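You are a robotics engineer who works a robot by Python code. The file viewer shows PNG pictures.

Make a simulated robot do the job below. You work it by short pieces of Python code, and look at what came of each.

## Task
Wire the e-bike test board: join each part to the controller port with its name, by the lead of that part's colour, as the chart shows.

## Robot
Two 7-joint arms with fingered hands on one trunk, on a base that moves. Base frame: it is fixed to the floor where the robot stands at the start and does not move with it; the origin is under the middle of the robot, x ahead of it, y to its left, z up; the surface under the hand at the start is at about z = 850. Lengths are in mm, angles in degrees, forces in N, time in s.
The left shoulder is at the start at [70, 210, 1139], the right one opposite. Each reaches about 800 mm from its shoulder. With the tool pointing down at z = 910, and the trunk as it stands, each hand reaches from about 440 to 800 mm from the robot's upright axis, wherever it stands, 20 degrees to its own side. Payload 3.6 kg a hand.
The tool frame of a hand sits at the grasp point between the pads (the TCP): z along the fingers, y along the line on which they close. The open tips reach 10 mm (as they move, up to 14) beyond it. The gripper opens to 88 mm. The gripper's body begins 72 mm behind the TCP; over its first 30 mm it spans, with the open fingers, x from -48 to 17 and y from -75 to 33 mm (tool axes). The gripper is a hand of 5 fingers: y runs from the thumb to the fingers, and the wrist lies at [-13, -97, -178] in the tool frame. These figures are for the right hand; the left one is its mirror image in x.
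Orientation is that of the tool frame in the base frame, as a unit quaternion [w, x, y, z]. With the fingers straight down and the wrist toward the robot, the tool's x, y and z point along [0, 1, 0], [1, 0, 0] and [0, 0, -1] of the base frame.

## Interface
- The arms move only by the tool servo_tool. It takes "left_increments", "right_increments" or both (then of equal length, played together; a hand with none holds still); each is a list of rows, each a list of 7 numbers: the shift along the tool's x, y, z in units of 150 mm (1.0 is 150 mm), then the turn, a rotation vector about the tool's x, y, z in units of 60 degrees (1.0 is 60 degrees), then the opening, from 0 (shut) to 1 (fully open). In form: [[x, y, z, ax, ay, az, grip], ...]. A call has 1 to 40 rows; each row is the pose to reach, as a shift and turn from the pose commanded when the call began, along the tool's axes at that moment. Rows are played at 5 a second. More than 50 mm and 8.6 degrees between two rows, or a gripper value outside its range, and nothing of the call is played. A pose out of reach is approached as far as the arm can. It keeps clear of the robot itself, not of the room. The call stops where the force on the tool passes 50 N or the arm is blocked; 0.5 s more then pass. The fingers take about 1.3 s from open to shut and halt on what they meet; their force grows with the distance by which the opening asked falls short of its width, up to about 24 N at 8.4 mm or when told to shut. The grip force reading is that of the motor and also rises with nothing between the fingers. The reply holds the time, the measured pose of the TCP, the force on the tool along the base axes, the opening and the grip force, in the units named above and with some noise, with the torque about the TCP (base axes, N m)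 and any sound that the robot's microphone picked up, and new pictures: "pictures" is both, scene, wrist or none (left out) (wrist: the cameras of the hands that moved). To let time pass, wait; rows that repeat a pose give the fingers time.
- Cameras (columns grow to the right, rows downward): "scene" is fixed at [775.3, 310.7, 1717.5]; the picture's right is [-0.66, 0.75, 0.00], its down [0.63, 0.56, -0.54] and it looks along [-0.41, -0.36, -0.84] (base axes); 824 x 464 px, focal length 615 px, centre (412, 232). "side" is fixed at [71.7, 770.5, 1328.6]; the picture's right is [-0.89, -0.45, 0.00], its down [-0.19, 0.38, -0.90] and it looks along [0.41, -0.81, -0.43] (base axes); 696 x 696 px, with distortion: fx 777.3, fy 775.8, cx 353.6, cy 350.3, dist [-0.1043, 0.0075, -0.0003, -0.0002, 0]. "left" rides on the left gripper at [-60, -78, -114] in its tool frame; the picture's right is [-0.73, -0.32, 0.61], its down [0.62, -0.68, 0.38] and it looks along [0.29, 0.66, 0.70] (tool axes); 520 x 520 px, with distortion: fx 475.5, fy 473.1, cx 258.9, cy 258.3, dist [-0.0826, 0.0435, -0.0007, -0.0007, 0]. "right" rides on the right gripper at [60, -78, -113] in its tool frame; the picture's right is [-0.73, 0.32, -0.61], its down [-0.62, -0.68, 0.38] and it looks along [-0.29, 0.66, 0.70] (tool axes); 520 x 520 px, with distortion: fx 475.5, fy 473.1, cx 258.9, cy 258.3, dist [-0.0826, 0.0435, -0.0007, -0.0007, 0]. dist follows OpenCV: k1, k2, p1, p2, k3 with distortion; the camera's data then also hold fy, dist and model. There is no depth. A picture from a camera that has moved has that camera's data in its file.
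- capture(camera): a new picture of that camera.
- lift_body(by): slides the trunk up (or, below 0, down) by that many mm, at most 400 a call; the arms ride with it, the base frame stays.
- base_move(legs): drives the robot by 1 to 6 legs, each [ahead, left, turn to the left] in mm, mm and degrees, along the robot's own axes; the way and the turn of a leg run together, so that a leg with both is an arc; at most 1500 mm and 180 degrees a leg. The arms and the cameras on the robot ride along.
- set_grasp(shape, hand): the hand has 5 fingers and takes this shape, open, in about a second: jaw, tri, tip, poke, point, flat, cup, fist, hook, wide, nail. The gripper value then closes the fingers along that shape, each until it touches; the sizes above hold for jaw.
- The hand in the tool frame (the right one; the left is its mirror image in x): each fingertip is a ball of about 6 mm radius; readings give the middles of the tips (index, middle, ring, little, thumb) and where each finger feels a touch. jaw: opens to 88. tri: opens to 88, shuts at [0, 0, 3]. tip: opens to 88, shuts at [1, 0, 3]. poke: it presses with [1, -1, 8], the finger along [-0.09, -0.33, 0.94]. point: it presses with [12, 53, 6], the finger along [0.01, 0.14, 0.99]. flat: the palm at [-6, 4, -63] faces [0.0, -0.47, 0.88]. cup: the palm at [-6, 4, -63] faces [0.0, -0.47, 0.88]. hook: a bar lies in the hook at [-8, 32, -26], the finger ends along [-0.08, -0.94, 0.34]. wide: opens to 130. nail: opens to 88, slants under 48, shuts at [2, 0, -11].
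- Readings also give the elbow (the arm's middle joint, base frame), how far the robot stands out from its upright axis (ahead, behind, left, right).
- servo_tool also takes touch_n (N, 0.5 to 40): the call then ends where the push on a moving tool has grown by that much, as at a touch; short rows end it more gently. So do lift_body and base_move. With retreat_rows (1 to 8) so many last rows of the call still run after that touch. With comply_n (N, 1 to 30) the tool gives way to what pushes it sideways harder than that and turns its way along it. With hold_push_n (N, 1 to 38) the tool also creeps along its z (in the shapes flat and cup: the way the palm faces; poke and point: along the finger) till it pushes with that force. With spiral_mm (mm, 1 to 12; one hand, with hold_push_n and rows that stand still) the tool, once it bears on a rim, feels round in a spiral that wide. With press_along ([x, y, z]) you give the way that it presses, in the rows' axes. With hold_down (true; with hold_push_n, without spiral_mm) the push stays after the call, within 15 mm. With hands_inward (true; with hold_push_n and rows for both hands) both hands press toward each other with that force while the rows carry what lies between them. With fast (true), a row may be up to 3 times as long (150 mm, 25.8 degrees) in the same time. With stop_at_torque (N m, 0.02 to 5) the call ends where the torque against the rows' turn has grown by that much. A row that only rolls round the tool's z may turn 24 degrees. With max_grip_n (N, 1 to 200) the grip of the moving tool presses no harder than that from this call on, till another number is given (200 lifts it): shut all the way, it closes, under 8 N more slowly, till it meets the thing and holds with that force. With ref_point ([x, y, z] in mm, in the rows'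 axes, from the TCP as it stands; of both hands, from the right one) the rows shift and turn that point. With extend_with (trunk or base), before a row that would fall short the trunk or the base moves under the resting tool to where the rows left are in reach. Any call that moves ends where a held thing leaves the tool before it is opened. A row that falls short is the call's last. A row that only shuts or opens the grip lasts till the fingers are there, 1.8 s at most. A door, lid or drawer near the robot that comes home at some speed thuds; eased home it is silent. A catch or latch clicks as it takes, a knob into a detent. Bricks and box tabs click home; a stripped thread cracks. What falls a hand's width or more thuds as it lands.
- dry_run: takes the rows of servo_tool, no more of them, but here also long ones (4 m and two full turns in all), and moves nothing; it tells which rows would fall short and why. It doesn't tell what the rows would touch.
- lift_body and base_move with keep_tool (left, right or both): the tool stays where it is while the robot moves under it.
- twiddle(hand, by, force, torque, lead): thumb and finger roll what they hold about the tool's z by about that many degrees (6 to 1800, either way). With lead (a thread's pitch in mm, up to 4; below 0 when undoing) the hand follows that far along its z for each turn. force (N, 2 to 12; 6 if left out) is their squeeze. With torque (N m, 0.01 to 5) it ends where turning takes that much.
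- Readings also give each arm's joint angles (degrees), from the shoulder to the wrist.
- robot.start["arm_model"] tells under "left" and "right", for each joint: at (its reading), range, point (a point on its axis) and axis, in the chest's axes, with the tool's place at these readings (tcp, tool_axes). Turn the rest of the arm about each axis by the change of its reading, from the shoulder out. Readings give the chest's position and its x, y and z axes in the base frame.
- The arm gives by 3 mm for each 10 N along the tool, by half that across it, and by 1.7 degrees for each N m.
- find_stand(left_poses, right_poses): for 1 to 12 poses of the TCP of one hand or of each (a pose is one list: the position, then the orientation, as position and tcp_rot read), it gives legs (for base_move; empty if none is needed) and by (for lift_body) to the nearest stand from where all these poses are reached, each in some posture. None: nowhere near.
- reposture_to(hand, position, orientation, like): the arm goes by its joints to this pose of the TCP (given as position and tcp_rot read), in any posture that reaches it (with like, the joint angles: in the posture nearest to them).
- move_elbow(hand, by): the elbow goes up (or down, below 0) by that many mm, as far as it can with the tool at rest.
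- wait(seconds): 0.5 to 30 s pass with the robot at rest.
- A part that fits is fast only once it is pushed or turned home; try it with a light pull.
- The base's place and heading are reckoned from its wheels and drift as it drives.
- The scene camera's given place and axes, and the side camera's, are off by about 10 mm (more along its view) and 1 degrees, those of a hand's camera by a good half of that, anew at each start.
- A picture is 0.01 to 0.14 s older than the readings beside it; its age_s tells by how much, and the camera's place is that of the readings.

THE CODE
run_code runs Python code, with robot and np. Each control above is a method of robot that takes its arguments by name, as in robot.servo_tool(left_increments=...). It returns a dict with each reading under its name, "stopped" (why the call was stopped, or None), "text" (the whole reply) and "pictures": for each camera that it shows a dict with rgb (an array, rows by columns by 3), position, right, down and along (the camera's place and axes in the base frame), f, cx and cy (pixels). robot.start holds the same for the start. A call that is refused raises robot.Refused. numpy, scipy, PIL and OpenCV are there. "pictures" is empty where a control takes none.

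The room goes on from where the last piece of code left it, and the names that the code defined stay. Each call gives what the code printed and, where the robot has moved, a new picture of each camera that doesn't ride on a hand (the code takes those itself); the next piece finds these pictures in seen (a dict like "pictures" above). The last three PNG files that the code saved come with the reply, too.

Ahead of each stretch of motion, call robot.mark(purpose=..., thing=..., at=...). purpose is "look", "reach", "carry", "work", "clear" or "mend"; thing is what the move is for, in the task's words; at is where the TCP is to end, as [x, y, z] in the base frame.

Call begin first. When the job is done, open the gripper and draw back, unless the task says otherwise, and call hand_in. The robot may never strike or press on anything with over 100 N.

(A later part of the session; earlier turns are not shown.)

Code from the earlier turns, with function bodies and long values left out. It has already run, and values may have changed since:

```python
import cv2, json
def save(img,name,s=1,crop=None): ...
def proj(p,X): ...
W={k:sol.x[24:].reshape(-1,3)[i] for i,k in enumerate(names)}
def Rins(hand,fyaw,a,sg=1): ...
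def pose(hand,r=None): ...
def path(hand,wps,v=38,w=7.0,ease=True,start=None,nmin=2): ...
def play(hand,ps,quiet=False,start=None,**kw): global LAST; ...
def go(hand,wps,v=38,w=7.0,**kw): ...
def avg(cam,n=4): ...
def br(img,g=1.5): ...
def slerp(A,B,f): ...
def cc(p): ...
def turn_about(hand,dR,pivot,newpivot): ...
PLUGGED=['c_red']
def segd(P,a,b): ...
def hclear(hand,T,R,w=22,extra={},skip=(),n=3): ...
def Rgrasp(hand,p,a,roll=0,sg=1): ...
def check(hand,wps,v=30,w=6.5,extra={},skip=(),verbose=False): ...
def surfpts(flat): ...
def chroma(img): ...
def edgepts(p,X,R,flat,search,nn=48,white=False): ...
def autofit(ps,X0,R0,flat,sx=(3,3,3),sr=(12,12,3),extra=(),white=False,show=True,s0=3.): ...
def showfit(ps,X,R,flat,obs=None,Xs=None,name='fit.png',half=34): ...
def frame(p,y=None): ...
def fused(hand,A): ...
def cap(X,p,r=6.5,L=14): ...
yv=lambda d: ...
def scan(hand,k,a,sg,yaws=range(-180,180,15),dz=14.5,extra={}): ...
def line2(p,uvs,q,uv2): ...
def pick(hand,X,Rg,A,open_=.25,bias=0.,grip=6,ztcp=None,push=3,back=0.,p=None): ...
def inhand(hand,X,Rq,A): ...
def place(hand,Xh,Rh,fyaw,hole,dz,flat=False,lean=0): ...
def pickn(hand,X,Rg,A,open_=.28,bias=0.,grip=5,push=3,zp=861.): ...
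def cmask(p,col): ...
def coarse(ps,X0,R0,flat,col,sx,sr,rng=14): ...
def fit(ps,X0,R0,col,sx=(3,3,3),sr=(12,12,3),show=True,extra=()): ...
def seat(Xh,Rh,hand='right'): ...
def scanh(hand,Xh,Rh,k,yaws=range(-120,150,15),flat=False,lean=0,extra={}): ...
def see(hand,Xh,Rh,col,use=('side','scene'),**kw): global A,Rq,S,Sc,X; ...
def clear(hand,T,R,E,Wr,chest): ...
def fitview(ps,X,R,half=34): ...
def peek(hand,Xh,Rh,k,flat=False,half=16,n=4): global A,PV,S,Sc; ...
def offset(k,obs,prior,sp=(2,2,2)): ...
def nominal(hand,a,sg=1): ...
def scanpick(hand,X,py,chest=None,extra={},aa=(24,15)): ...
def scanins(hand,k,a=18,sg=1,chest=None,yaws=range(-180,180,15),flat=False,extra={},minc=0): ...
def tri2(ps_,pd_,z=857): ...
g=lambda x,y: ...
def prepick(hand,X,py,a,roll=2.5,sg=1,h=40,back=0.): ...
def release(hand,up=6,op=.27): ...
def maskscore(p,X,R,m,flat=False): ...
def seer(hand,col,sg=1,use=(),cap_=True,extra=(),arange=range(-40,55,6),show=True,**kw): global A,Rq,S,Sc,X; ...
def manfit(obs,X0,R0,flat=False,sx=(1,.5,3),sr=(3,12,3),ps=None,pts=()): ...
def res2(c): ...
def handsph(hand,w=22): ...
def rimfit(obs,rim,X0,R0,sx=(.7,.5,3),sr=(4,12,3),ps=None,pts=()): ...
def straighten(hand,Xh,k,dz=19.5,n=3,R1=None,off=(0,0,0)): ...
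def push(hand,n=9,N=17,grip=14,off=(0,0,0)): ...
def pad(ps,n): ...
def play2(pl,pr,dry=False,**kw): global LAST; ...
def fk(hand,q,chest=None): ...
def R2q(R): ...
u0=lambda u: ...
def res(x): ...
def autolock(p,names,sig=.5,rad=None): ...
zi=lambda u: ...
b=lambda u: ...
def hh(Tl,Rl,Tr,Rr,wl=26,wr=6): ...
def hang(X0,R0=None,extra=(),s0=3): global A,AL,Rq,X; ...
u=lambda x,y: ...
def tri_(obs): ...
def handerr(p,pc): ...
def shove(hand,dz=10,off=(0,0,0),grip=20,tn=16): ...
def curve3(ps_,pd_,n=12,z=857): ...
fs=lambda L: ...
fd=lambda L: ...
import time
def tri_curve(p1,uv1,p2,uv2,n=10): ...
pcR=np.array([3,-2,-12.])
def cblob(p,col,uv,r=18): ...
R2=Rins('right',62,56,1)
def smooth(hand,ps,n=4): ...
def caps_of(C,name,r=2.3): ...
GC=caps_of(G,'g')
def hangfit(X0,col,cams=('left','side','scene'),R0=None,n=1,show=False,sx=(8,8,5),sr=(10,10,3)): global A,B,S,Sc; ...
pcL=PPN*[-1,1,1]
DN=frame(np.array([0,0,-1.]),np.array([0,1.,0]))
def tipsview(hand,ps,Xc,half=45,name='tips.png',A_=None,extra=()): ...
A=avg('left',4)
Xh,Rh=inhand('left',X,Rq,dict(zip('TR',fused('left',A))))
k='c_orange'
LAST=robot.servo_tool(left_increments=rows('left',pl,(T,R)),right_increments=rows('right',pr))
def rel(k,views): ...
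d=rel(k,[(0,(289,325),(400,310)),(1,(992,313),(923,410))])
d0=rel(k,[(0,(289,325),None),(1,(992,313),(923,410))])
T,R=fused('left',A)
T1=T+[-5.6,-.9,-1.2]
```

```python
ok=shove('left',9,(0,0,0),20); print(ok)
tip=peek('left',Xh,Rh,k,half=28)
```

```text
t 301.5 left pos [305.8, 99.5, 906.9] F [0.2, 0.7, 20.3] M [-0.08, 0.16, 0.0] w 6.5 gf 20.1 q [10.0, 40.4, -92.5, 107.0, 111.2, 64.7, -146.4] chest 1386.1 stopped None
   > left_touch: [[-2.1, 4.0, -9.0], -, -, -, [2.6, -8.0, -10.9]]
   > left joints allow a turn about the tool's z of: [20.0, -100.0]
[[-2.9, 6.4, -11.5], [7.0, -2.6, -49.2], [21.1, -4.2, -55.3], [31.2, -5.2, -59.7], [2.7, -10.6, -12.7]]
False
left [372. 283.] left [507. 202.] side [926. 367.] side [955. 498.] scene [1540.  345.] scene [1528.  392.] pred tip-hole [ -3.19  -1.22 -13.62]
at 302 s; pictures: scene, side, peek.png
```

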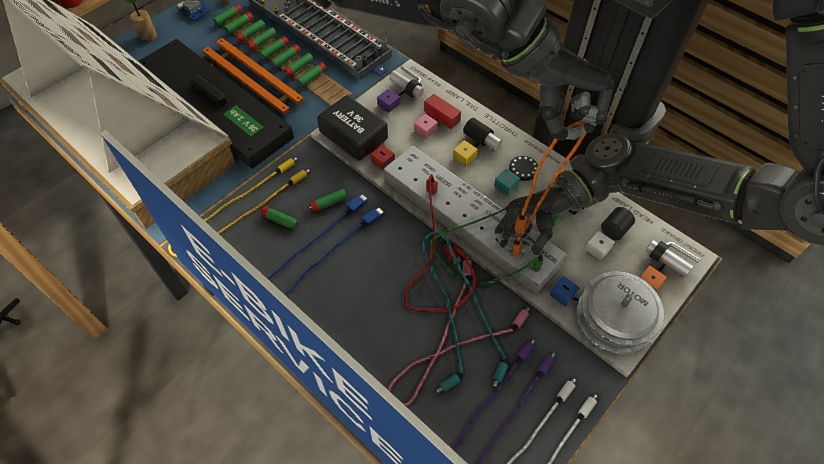

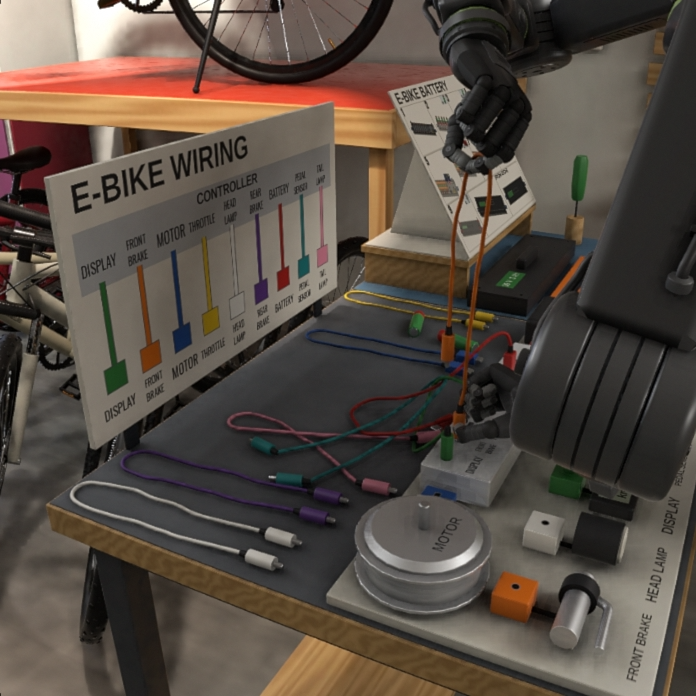

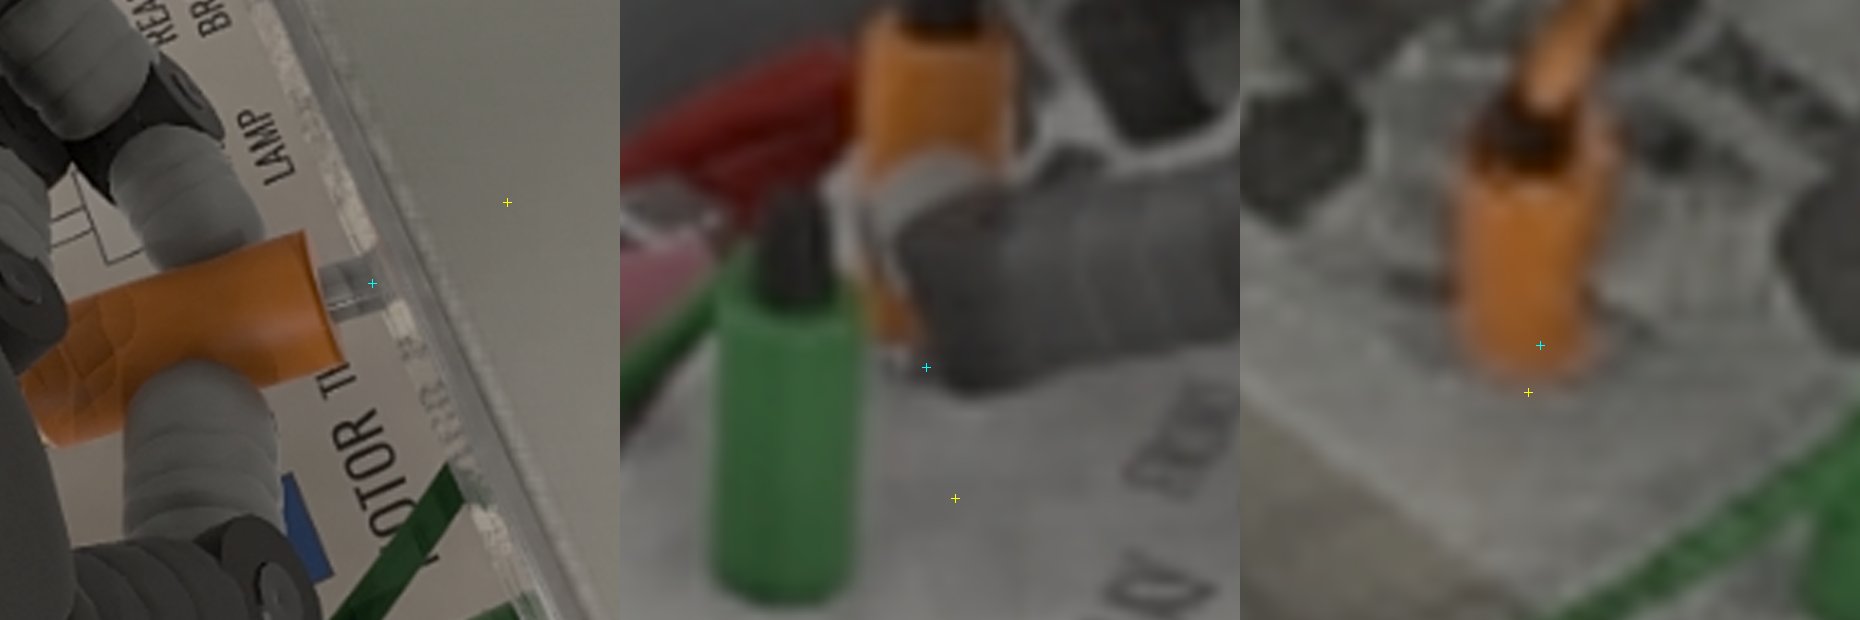

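```python
T,R=pose('left'); T1=T+[-1.2,2.4,0]
r=play('left',[(T+[-.4,.8,3],R,0),(T1+[0,0,4],R,0),(T1+[0,0,3],R,0)],max_grip_n=16)
print(LAST['left_fingertips'])
tip=peek('left',Xh,Rh,k,half=28)
```

```text
t 304.0 left pos [305.3, 101.2, 907.6] F [1.0, -2.5, 9.5] M [-0.06, 0.06, 0.02] w 6.4 gf 16.2 q [9.9, 40.9, -92.5, 107.6, 111.1, 64.7, -146.4] chest 1385.4 stopped None
   > left_touch: [[-1.7, 4.9, -8.8], -, -, -, [2.1, -7.6, -12.0]]
   > left joints allow a turn about the tool's z of: [20.0, -100.0]
[[-3.4, 7.9, -10.2], [7.0, -2.6, -49.2], [21.1, -4.2, -55.3], [31.2, -5.2, -59.7], [1.9, -11.3, -13.0]]
left [372. 283.] left [507. 221.] side [926. 367.] side [955. 501.] scene [1540.  345.] scene [1547.  395.] pred tip-hole [ -3.72   0.37 -12.9 ]
at 305 s; pictures: scene, side, peek.png
```

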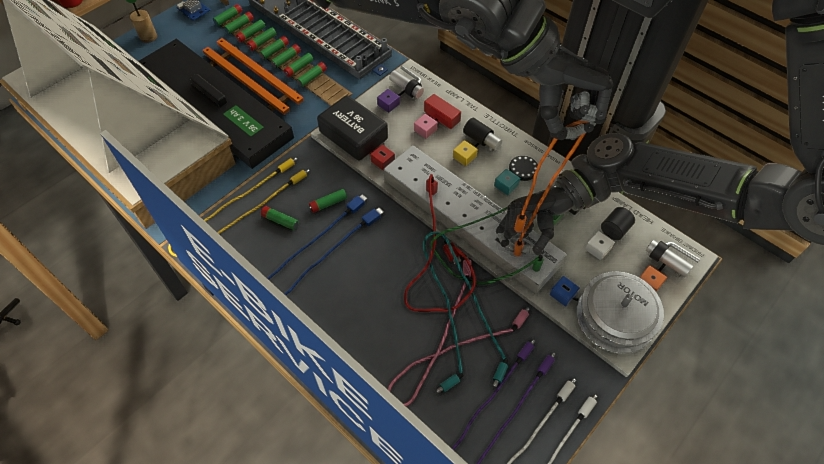

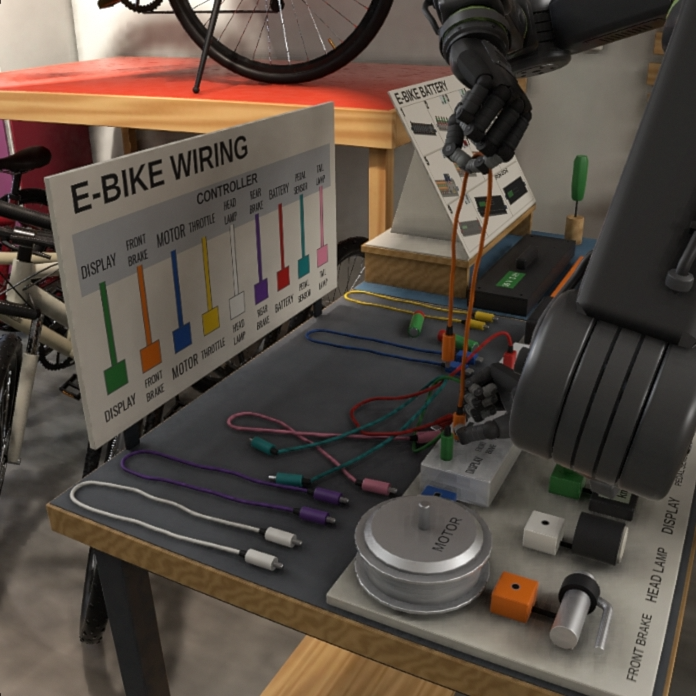

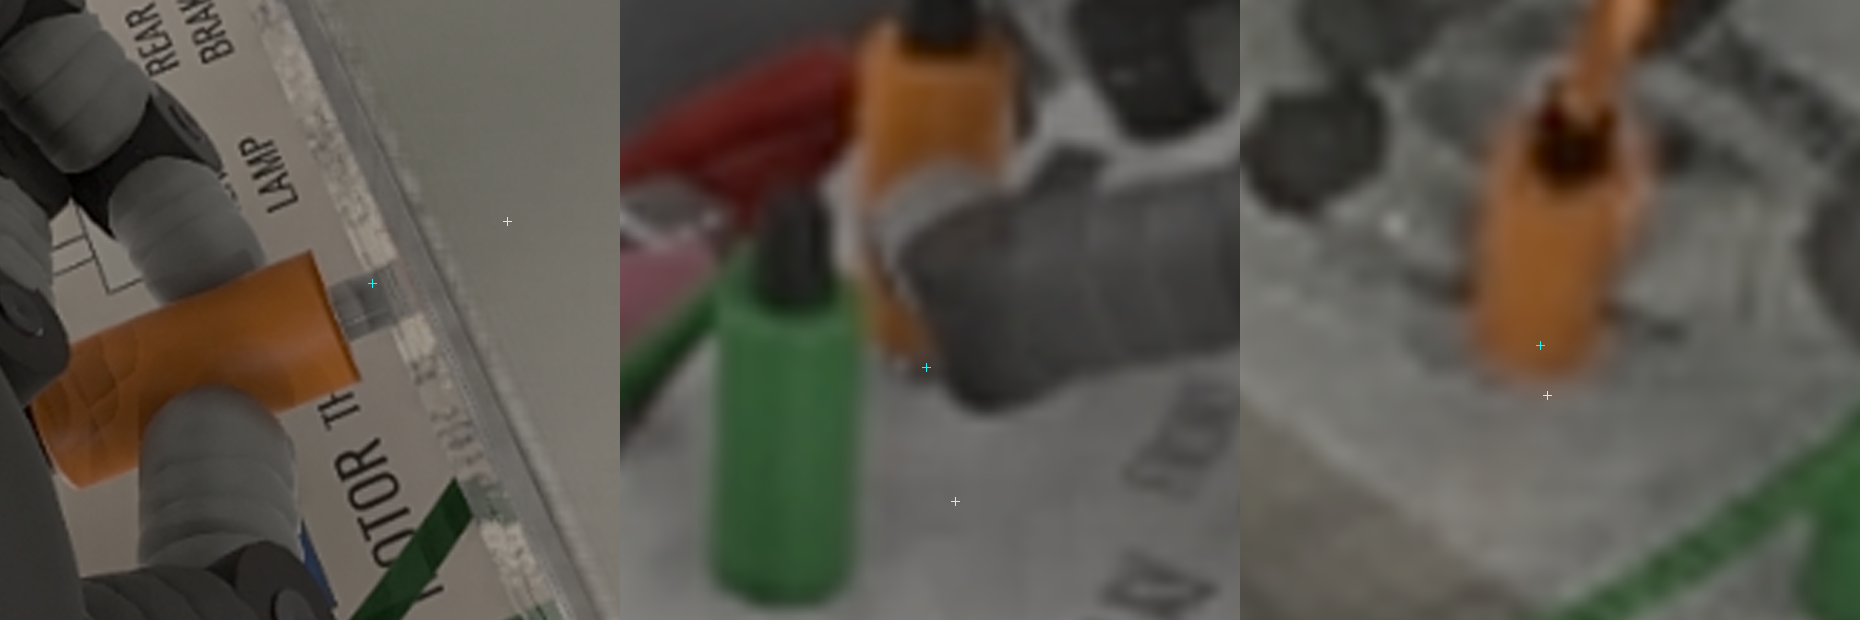

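```python
ok=shove('left',7,(0,.3,0),22,tn=15); print(ok)
tip=peek('left',Xh,Rh,k,half=28)
```

```text
t 305.7 left pos [305.3, 101.8, 902.1] F [0.4, -3.4, 14.7] M [-0.15, 0.09, 0.06] w 6.0 gf 22.0 q [9.7, 40.5, -92.5, 106.2, 110.4, 64.5, -145.2] chest 1385.4 stopped None
   > left_touch: [[-2.3, 4.9, -9.5], -, -, -, [3.1, -7.3, -12.1]]
   > left joints allow a turn about the tool's z of: [20.0, -100.0]
   > heard: snap
[[-3.4, 7.9, -10.2], [7.0, -2.6, -49.2], [21.1, -4.2, -55.3], [31.2, -5.2, -59.7], [3.3, -10.9, -12.7]]
True
left [372. 283.] left [566. 202.] side [926. 367.] side [950. 556.] scene [1540.  345.] scene [1543.  429.] pred tip-hole [ -3.76   0.96 -18.38]
at 306 s; pictures: scene, side, peek.png
```

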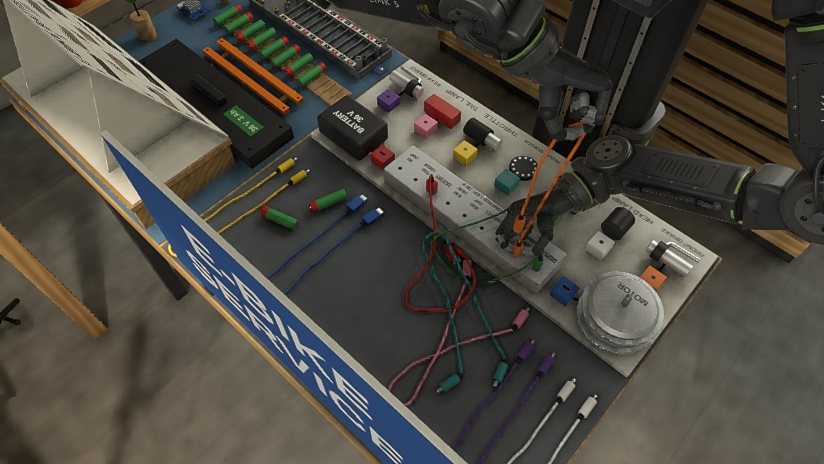

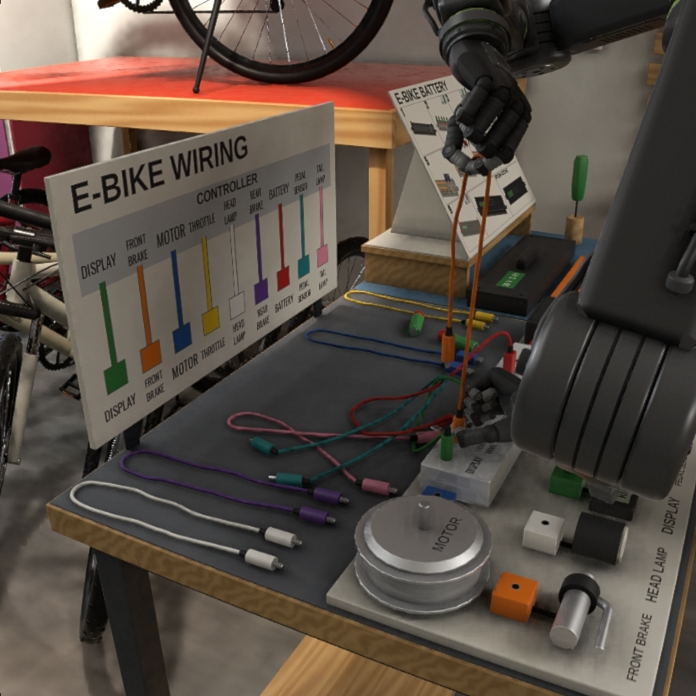

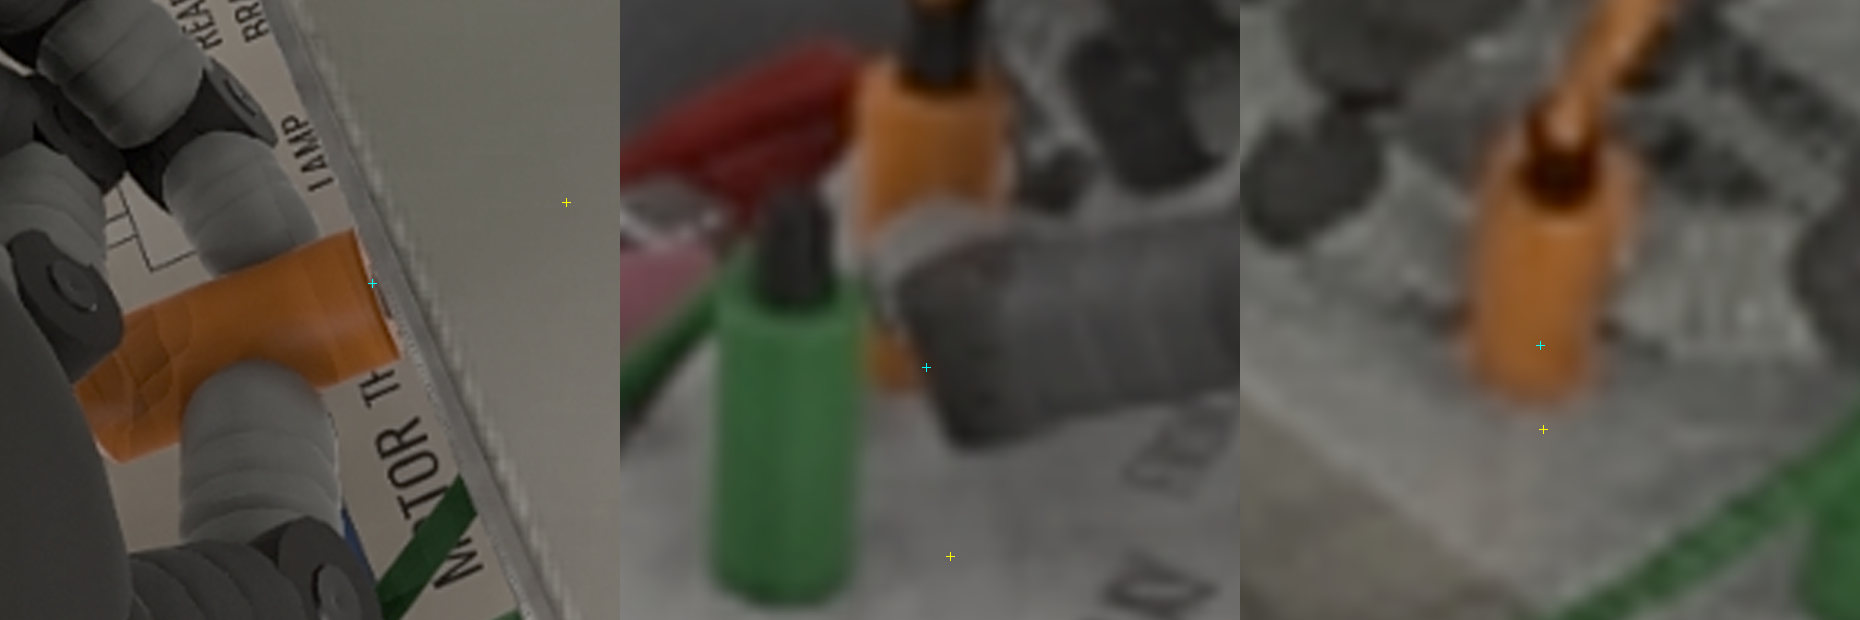

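```python
PLUGGED.append('c_orange')
Tl,Rl=pose('left'); Tr,Rr=pose('right')
robot.mark(purpose='clear',thing='orange plug',at=list((Tl+[0,0,7]).round()))
pl=[(Tl+[0,-1,3],Rl,0),(Tl+[0,-1.5,5],Rl,.14),(Tl+[0,-1.5,6],Rl,.22)]; pr=[(Tr+[0,0,-z],Rr,0) for z in(4,11,16)]
play2(pl,pr)
Tl,Rl=pose('left'); RL=Rins('left',-50,27,1); Xt=np.array([308,189,945.]); TLw=Xt-yv(-50)*50+[0,0,35]
wl=[(Tl-yv(22)*16+[0,0,14],Rl,.22),(Tl-yv(22)*36+[0,0,60],Rl,.28),((225,165,1000),slerp(Rl,RL,.55),.3),(TLw,RL,.3)]
check('left',wl,26,7,GC)
wr=[(np.array([270,220,1125])-R2@pcR,R2,0)]; check('right',wr,12)
```

```text
t 306.8 left pos [304.0, 103.3, 903.9] F [0.1, -1.1, -0.2] M [0.05, 0.0, 0.01] w 21.9 gf 0.1 q [9.6, 40.7, -92.4, 106.8, 110.8, 64.6, -146.1] chest 1386.1 stopped None
   > left joints allow a turn about the tool's z of: [20.0, -100.0]
   > right joints allow a turn about the tool's z of: [110.0, -150.0]
t 306.8 right pos [294.2, 133.0, 1170.8] F [-0.5, -0.6, -0.3] M [0.0, 0.04, -0.01] w 0.0 gf 7.0 q [67.0, 18.4, -80.5, 120.1, 87.5, -56.1, -68.9] chest 1386.1 stopped None
   > left joints allow a turn about the tool's z of: [20.0, -100.0]
   > right joints allow a turn about the tool's z of: [110.0, -150.0]
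margin [35, 30, 25, 21, 18, 16, 15, 15, 15, 17, 22, 27, 32, 36, 33]
clear [((-8.7, 'g4'), 0), ((-6.0, 'g5'), 1), ((11.6, 'g5'), 2), ((19.2, 'g4'), 3)]
15 every row is in reach
margin [24, 26, 27, 29, 30, 31, 29, 27, 26, 24, 24]
clear [((188.6, 'shaft'), 10), ((191.1, 'shaft'), 9), ((192.8, 'cord_c_green'), 8), ((195.0, 'cord_c_green'), 7)]
11 every row is in reach
at 307 s; pictures: scene, side
```

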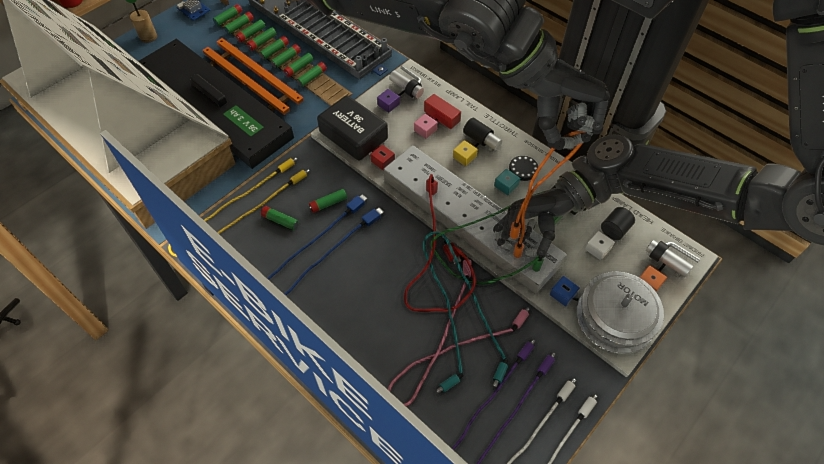

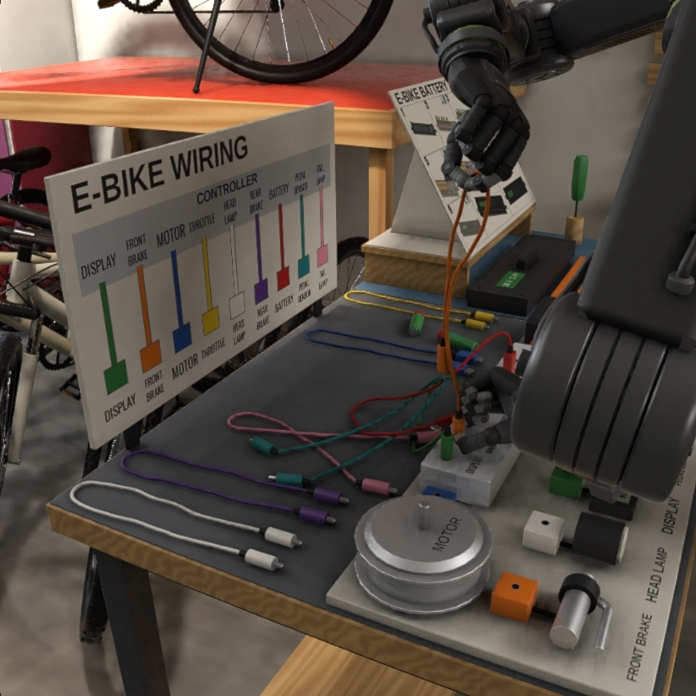

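```python
pl=path('left',wl,26,7); Tr,Rr=pose('right')
pr=[(Tr,Rr,0)]*7+smooth('right',smooth('right',path('right',wr,14,5,ease=False),4),4)
print(len(pl),len(pr),[hh(a[0],a[1],b[0],b[1],26,2) for a,b in zip(pad(pl,len(pr)),pr)][::3])
robot.mark(purpose='reach',thing='orange plug (front-brake end)',at=list(TLw.round()))
play2(pl,pr)
A=avg('left',1);S=avg('side',1);Sc=avg('scene',1)
save(br(A['rgb'],1.4),'a.png',2)
```

```text
15 22 [np.float64(180.5), np.float64(147.6), np.float64(135.4), np.float64(130.0), np.float64(121.5), np.float64(99.0), np.float64(75.7), np.float64(70.2)]
t 312.8 left pos [274.8, 226.4, 979.4] F [-0.8, 0.8, 0.0] M [0.01, -0.02, 0.05] w 26.0 gf 0.1 q [53.1, 77.9, -116.8, 105.2, -6.1, 45.1, -41.5] chest 1386.2 stopped None
   > left joints allow a turn about the tool's z of: [50.0, -240.0]
   > right joints allow a turn about the tool's z of: [100.0, -80.0]
t 312.8 right pos [271.3, 230.0, 1117.6] F [0.4, 0.5, -0.8] M [-0.01, 0.02, -0.01] w 0.0 gf 8.7 q [62.0, 1.1, -87.5, 104.3, 77.0, -51.5, -67.1] chest 1386.2 stopped None
   > left joints allow a turn about the tool's z of: [50.0, -240.0]
   > right joints allow a turn about the tool's z of: [100.0, -80.0]
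at 313 s; pictures: scene, side, a.png
```

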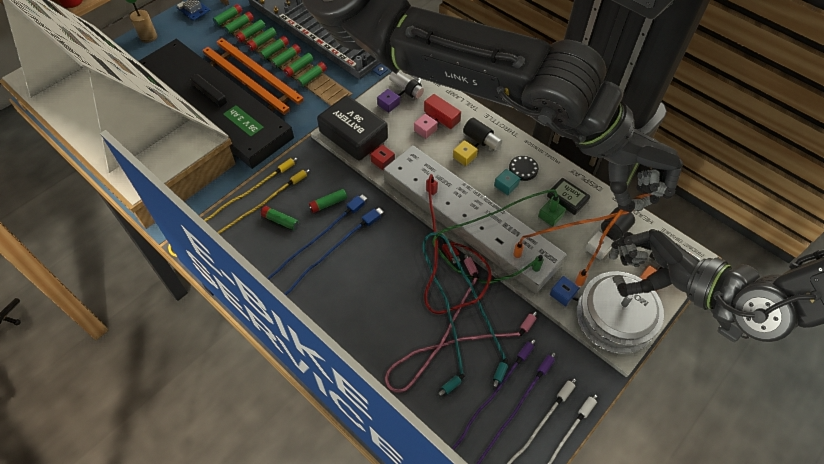

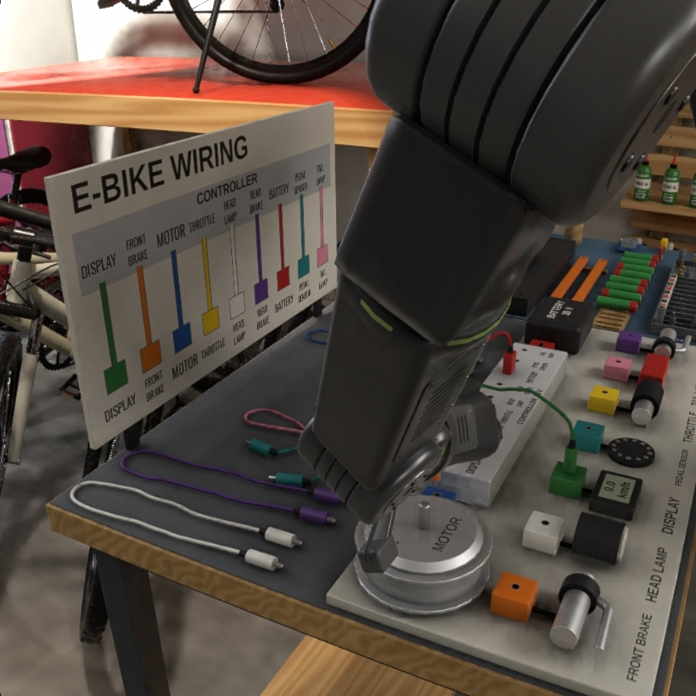

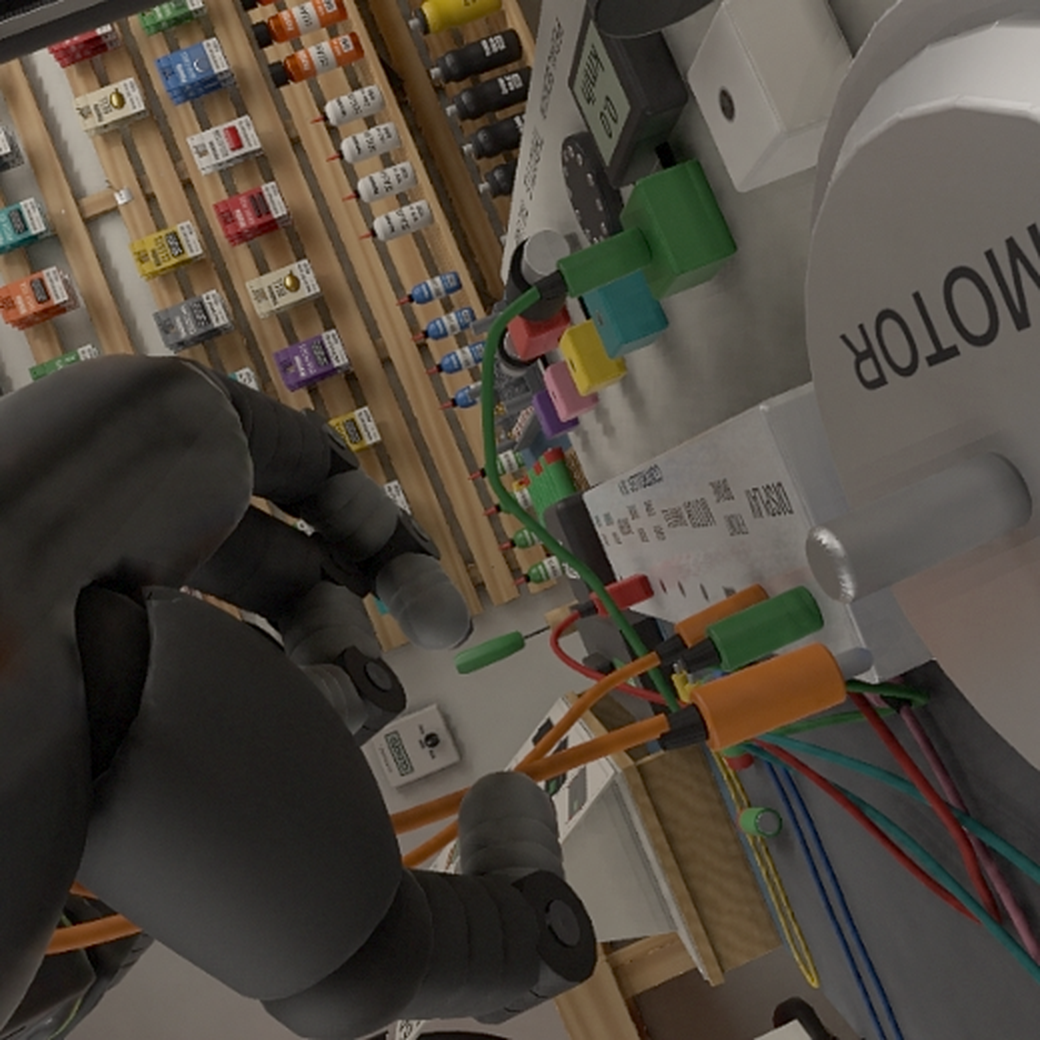

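```python
def cen(p,col,uv,r):
    m=cmask(p,col).astype(np.uint8); n=max(3,int(r*.35))|1; m=cv2.morphologyEx(m,cv2.MORPH_OPEN,np.ones((n,n),np.uint8))
    N,lab,st,ce=cv2.connectedComponentsWithStats(m); j=1+np.argmin(np.linalg.norm(ce[1:]-uv,axis=1)); return ce[j]
def track(X0,col,cams=('left','scene'),n=6,dt=.14):
    out=[]
    for i in range(n):
        ob=[]
        for c in cams:
            r=robot.capture(camera=c); p=dict(r['pictures'][c]); p['cam']=c; q=cc(p)
            ob.append((p,cen(p,col,proj(q,X0),20*p['f']/np.linalg.norm(X0-q['position']))))
        out.append(np.r_[tri_(ob),r.get('time',0)]); time.sleep(dt)
    return np.array(out)
X0=tri_([(A,(385,347)),(Sc,(581,279))]); print(X0)
tr=track(X0,'orange'); print(tr.round(1))
```

```text
[292.97 206.52 935.2 ]
[[288.5 204.5 932.5   0. ]
 [280.6 203.8 929.9   0. ]
 [292.4 196.8 929.3   0. ]
 [289.7 202.8 931.1   0. ]
 [281.4 204.4 930.    0. ]
 [289.9 197.6 929.2   0. ]]
at 318 s; pictures: none, as the robot has not moved
```

```python
Xt=np.array([286,201,931.])
for y in(-65,-50,-35):
  for a in(27,32):
    R=Rins('left',y,a,1); T=Xt+[0,0,3]-R@pcL; print(y,a,hclear('left',T,R,26,{},(),3))
tr=track(Xt,'orange',n=8,dt=.05); print(tr.round(1),tr.mean(0))
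```

```text
-65 27 [(16.6, 'shaft'), (21.5, 'motor'), (40.9, 'p_blue')]
-65 32 [(21.6, 'motor'), (21.9, 'shaft'), (40.9, 'p_blue')]
-50 27 [(13.6, 'shaft'), (21.5, 'motor'), (38.1, 'ctl')]
-50 32 [(17.9, 'shaft'), (21.5, 'motor'), (38.3, 'ctl')]
-35 27 [(9.4, 'shaft'), (21.5, 'motor'), (35.0, 'ctl')]
-35 32 [(12.6, 'shaft'), (21.5, 'motor'), (35.2, 'ctl')]
[[285.3 200.7 928.9   0. ]
 [290.1 199.1 930.1   0. ]
 [289.5 201.3 930.8   0. ]
 [284.6 203.2 930.7   0. ]
 [284.6 203.1 929.8   0. ]
 [284.4 203.  930.    0. ]
 [284.6 203.1 929.9   0. ]
 [284.5 203.1 929.9   0. ]] [285.95 202.09 930.     0.  ]
at 321 s; pictures: none, as the robot has not moved
```

```python
Xt=np.array([286.3,201.3,930.]); RL=Rins('left',-50,29,1); Tg=Xt+[0,0,2.5]-RL@(pcL+[0,0,-.5])
robot.mark(purpose='reach',thing='orange plug (front-brake end)',at=list(Tg.round()))
go('left',[(Tg-RL[:,2]*22,RL,.3),(Tg,RL,.3)],14,5)
time.sleep(1.2)
ims=[]
for i in range(4):
    ims.append(br(robot.capture(camera='left')['pictures']['left']['rgb'],1.4)[250:450,140:340]); time.sleep(.2)
save(np.hstack(ims),'a.png',2.3)
A=avg('left',2);Sc=avg('scene',4)
mp=tipsview('left',[A,Sc],Xt,half=35,A_=A,extra=[Xt])
```

```text
t 323.4 left pos [294.9, 192.4, 928.0] F [0.2, 0.0, -0.4] M [-0.03, -0.01, 0.03] w 26.0 gf 0.1 q [48.1, 66.0, -114.5, 96.6, -1.9, 41.3, -43.3] chest 1386.2 stopped None
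   > left joints allow a turn about the tool's z of: [50.0, -240.0]
at 324 s; pictures: scene, side, a.png, tips.png
```

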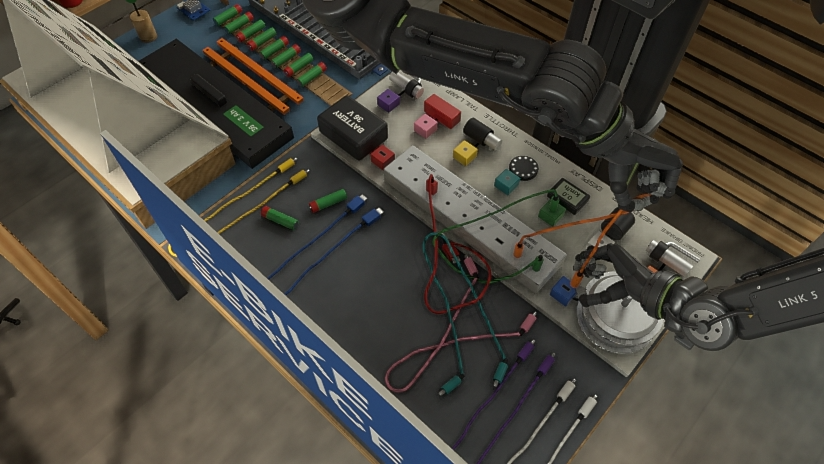

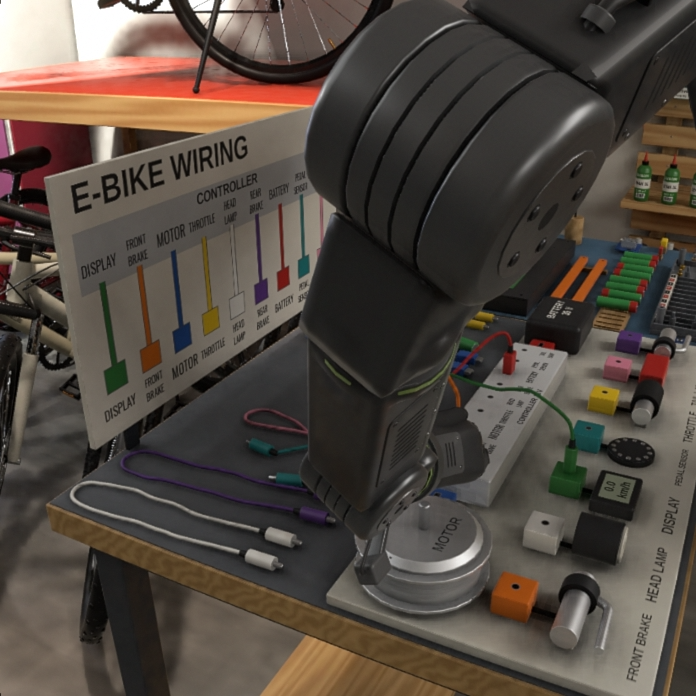

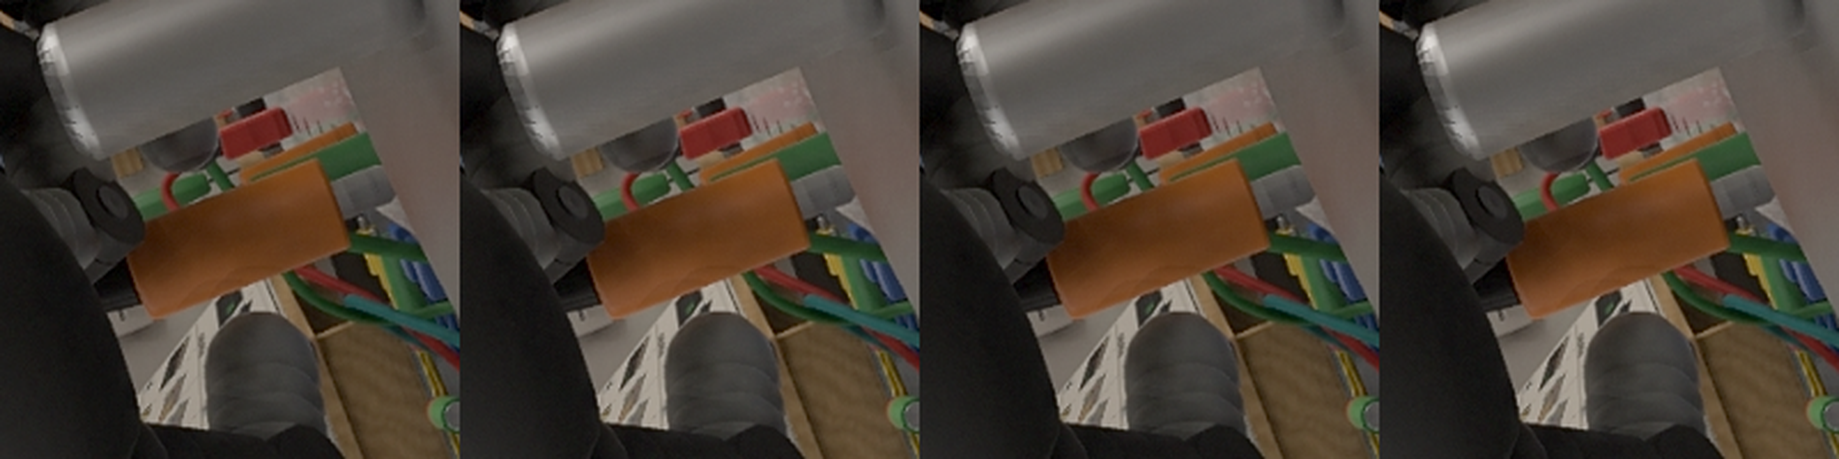

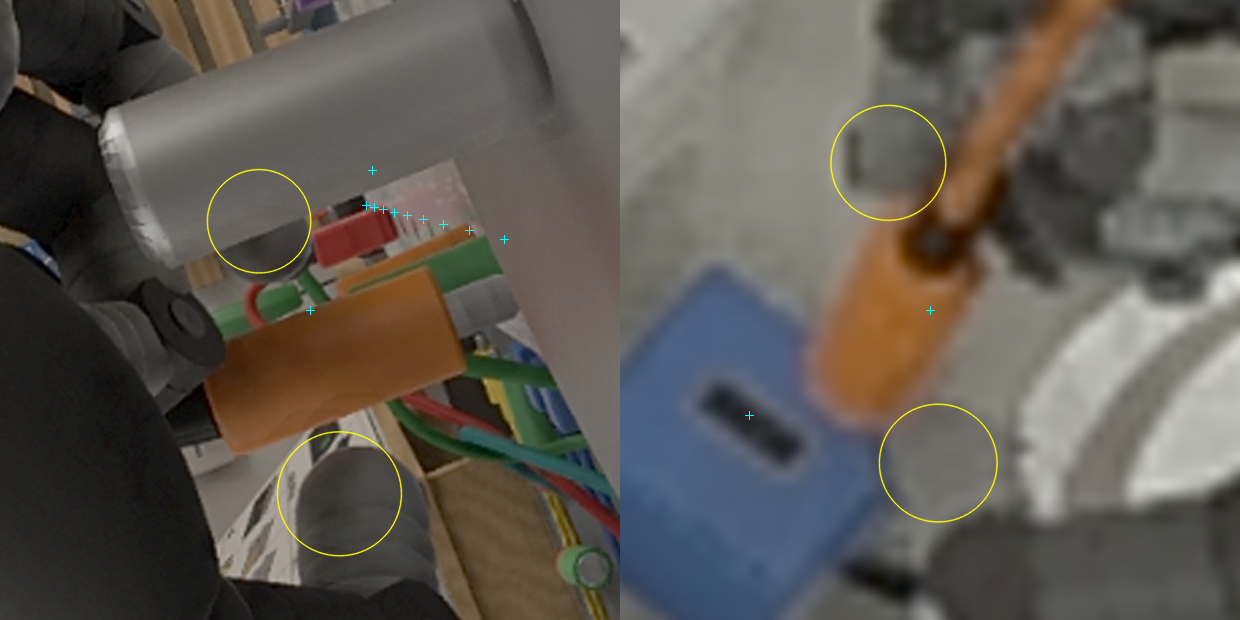

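```python
X,Rq=manfit([(A,'b',[mp[0](*u) for u in[(235,338),(330,300),(420,268),(245,449),(350,413),(460,376),(447,318),(215,410)]]),(Sc,'b',[mp[1](*u) for u in[(818,335),(865,235),(930,385),(975,280),(855,422)]])],Xt+[3,-3,0],DN,sx=(4,4,3),sr=(5,5,3),ps=[A,Sc],pts=[(Sc,mp[1](935,242),-18,.5)])
T,R=fused('left',A); Xh,Rh=inhand('left',X,Rq,dict(T=T,R=R)); seat(Xh,Rh,'left'); print(Xh,Rh[:,2],LAST['left_fingertips'])
```

```text
manfit [-3.25  1.13 -0.52 -0.44 -3.    0.  ] res [-5.  -0.8  0.2 -1.1 -0.9  0.3 -1.7 -9.6 -0.5 -0.1  0.3 -0.4 -3.9 -1.2  0.9] X [292.55 199.43 930.52] axis [ 0.05  0.01 -1.  ] tip [293.81 199.61 906.55]
a 30.6 tips along pin [-2.39 -2.85] plug axis beyond tips [1.42 3.7 ]
[-2.16 -1.97 -7.36] [-0.86 -0.05  0.51] [[-2.0, 18.8, -9.8], [7.9, -3.6, -39.2], [20.9, -6.1, -47.0], [29.7, -7.2, -51.8], [-0.6, -19.2, -12.0]]
at 324 s; pictures: fit.png
```

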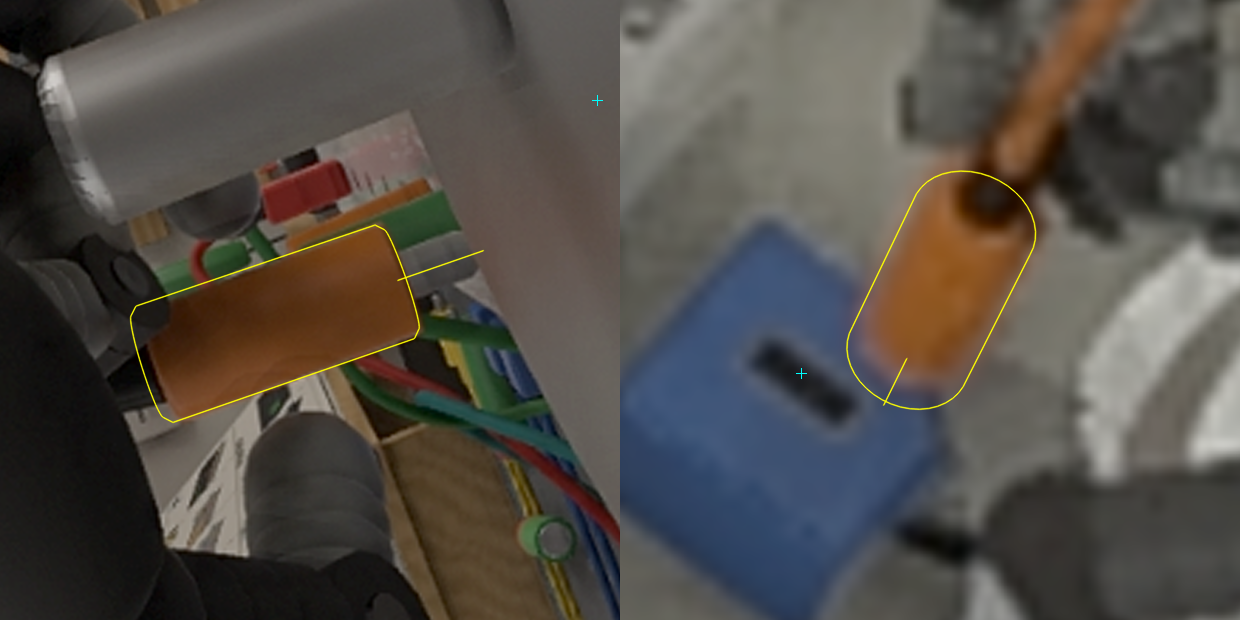

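```python
P=T+R@pcL+yv(-50)*.8; RL=Rins('left',-50,23,1); T1=P-RL@pcL; print(hclear('left',T1,RL,26,{},(),3))
play('left',[((T+T1)/2,slerp(R,RL,.5),.3),(T1,RL,.27),(T1,RL,.25),(T1,RL,0)],start=(T,R),max_grip_n=6)
A=avg('left',4);Sc=avg('scene',6); print(LAST['left_fingertips'])
mp=tipsview('left',[A,Sc],X,half=35,A_=A)
```

```text
[(10.4, 'shaft'), (20.7, 'motor'), (36.7, 'ctl')]
t 326.8 left pos [296.9, 191.7, 929.4] F [-0.3, 0.4, -0.4] M [-0.03, -0.01, -0.02] w 7.1 gf 6.2 q [43.1, 65.1, -110.6, 93.2, 2.1, 46.2, -51.6] chest 1386.2 stopped None
   > left_mean force: [0.09, 0.01, -0.07]
   > left_touch: [[-3.3, 4.5, -10.3], -, -, -, [-2.3, -8.4, -11.8]]
   > right_mean force: [0.15, -0.05, -0.34]
   > left joints allow a turn about the tool's z of: [60.0, -250.0]
[[-3.3, 8.1, -10.7], [8.4, -2.6, -45.1], [20.0, -6.3, -51.5], [30.4, -6.7, -55.8], [-1.8, -13.3, -12.1]]
at 327 s; pictures: scene, side, tips.png
```

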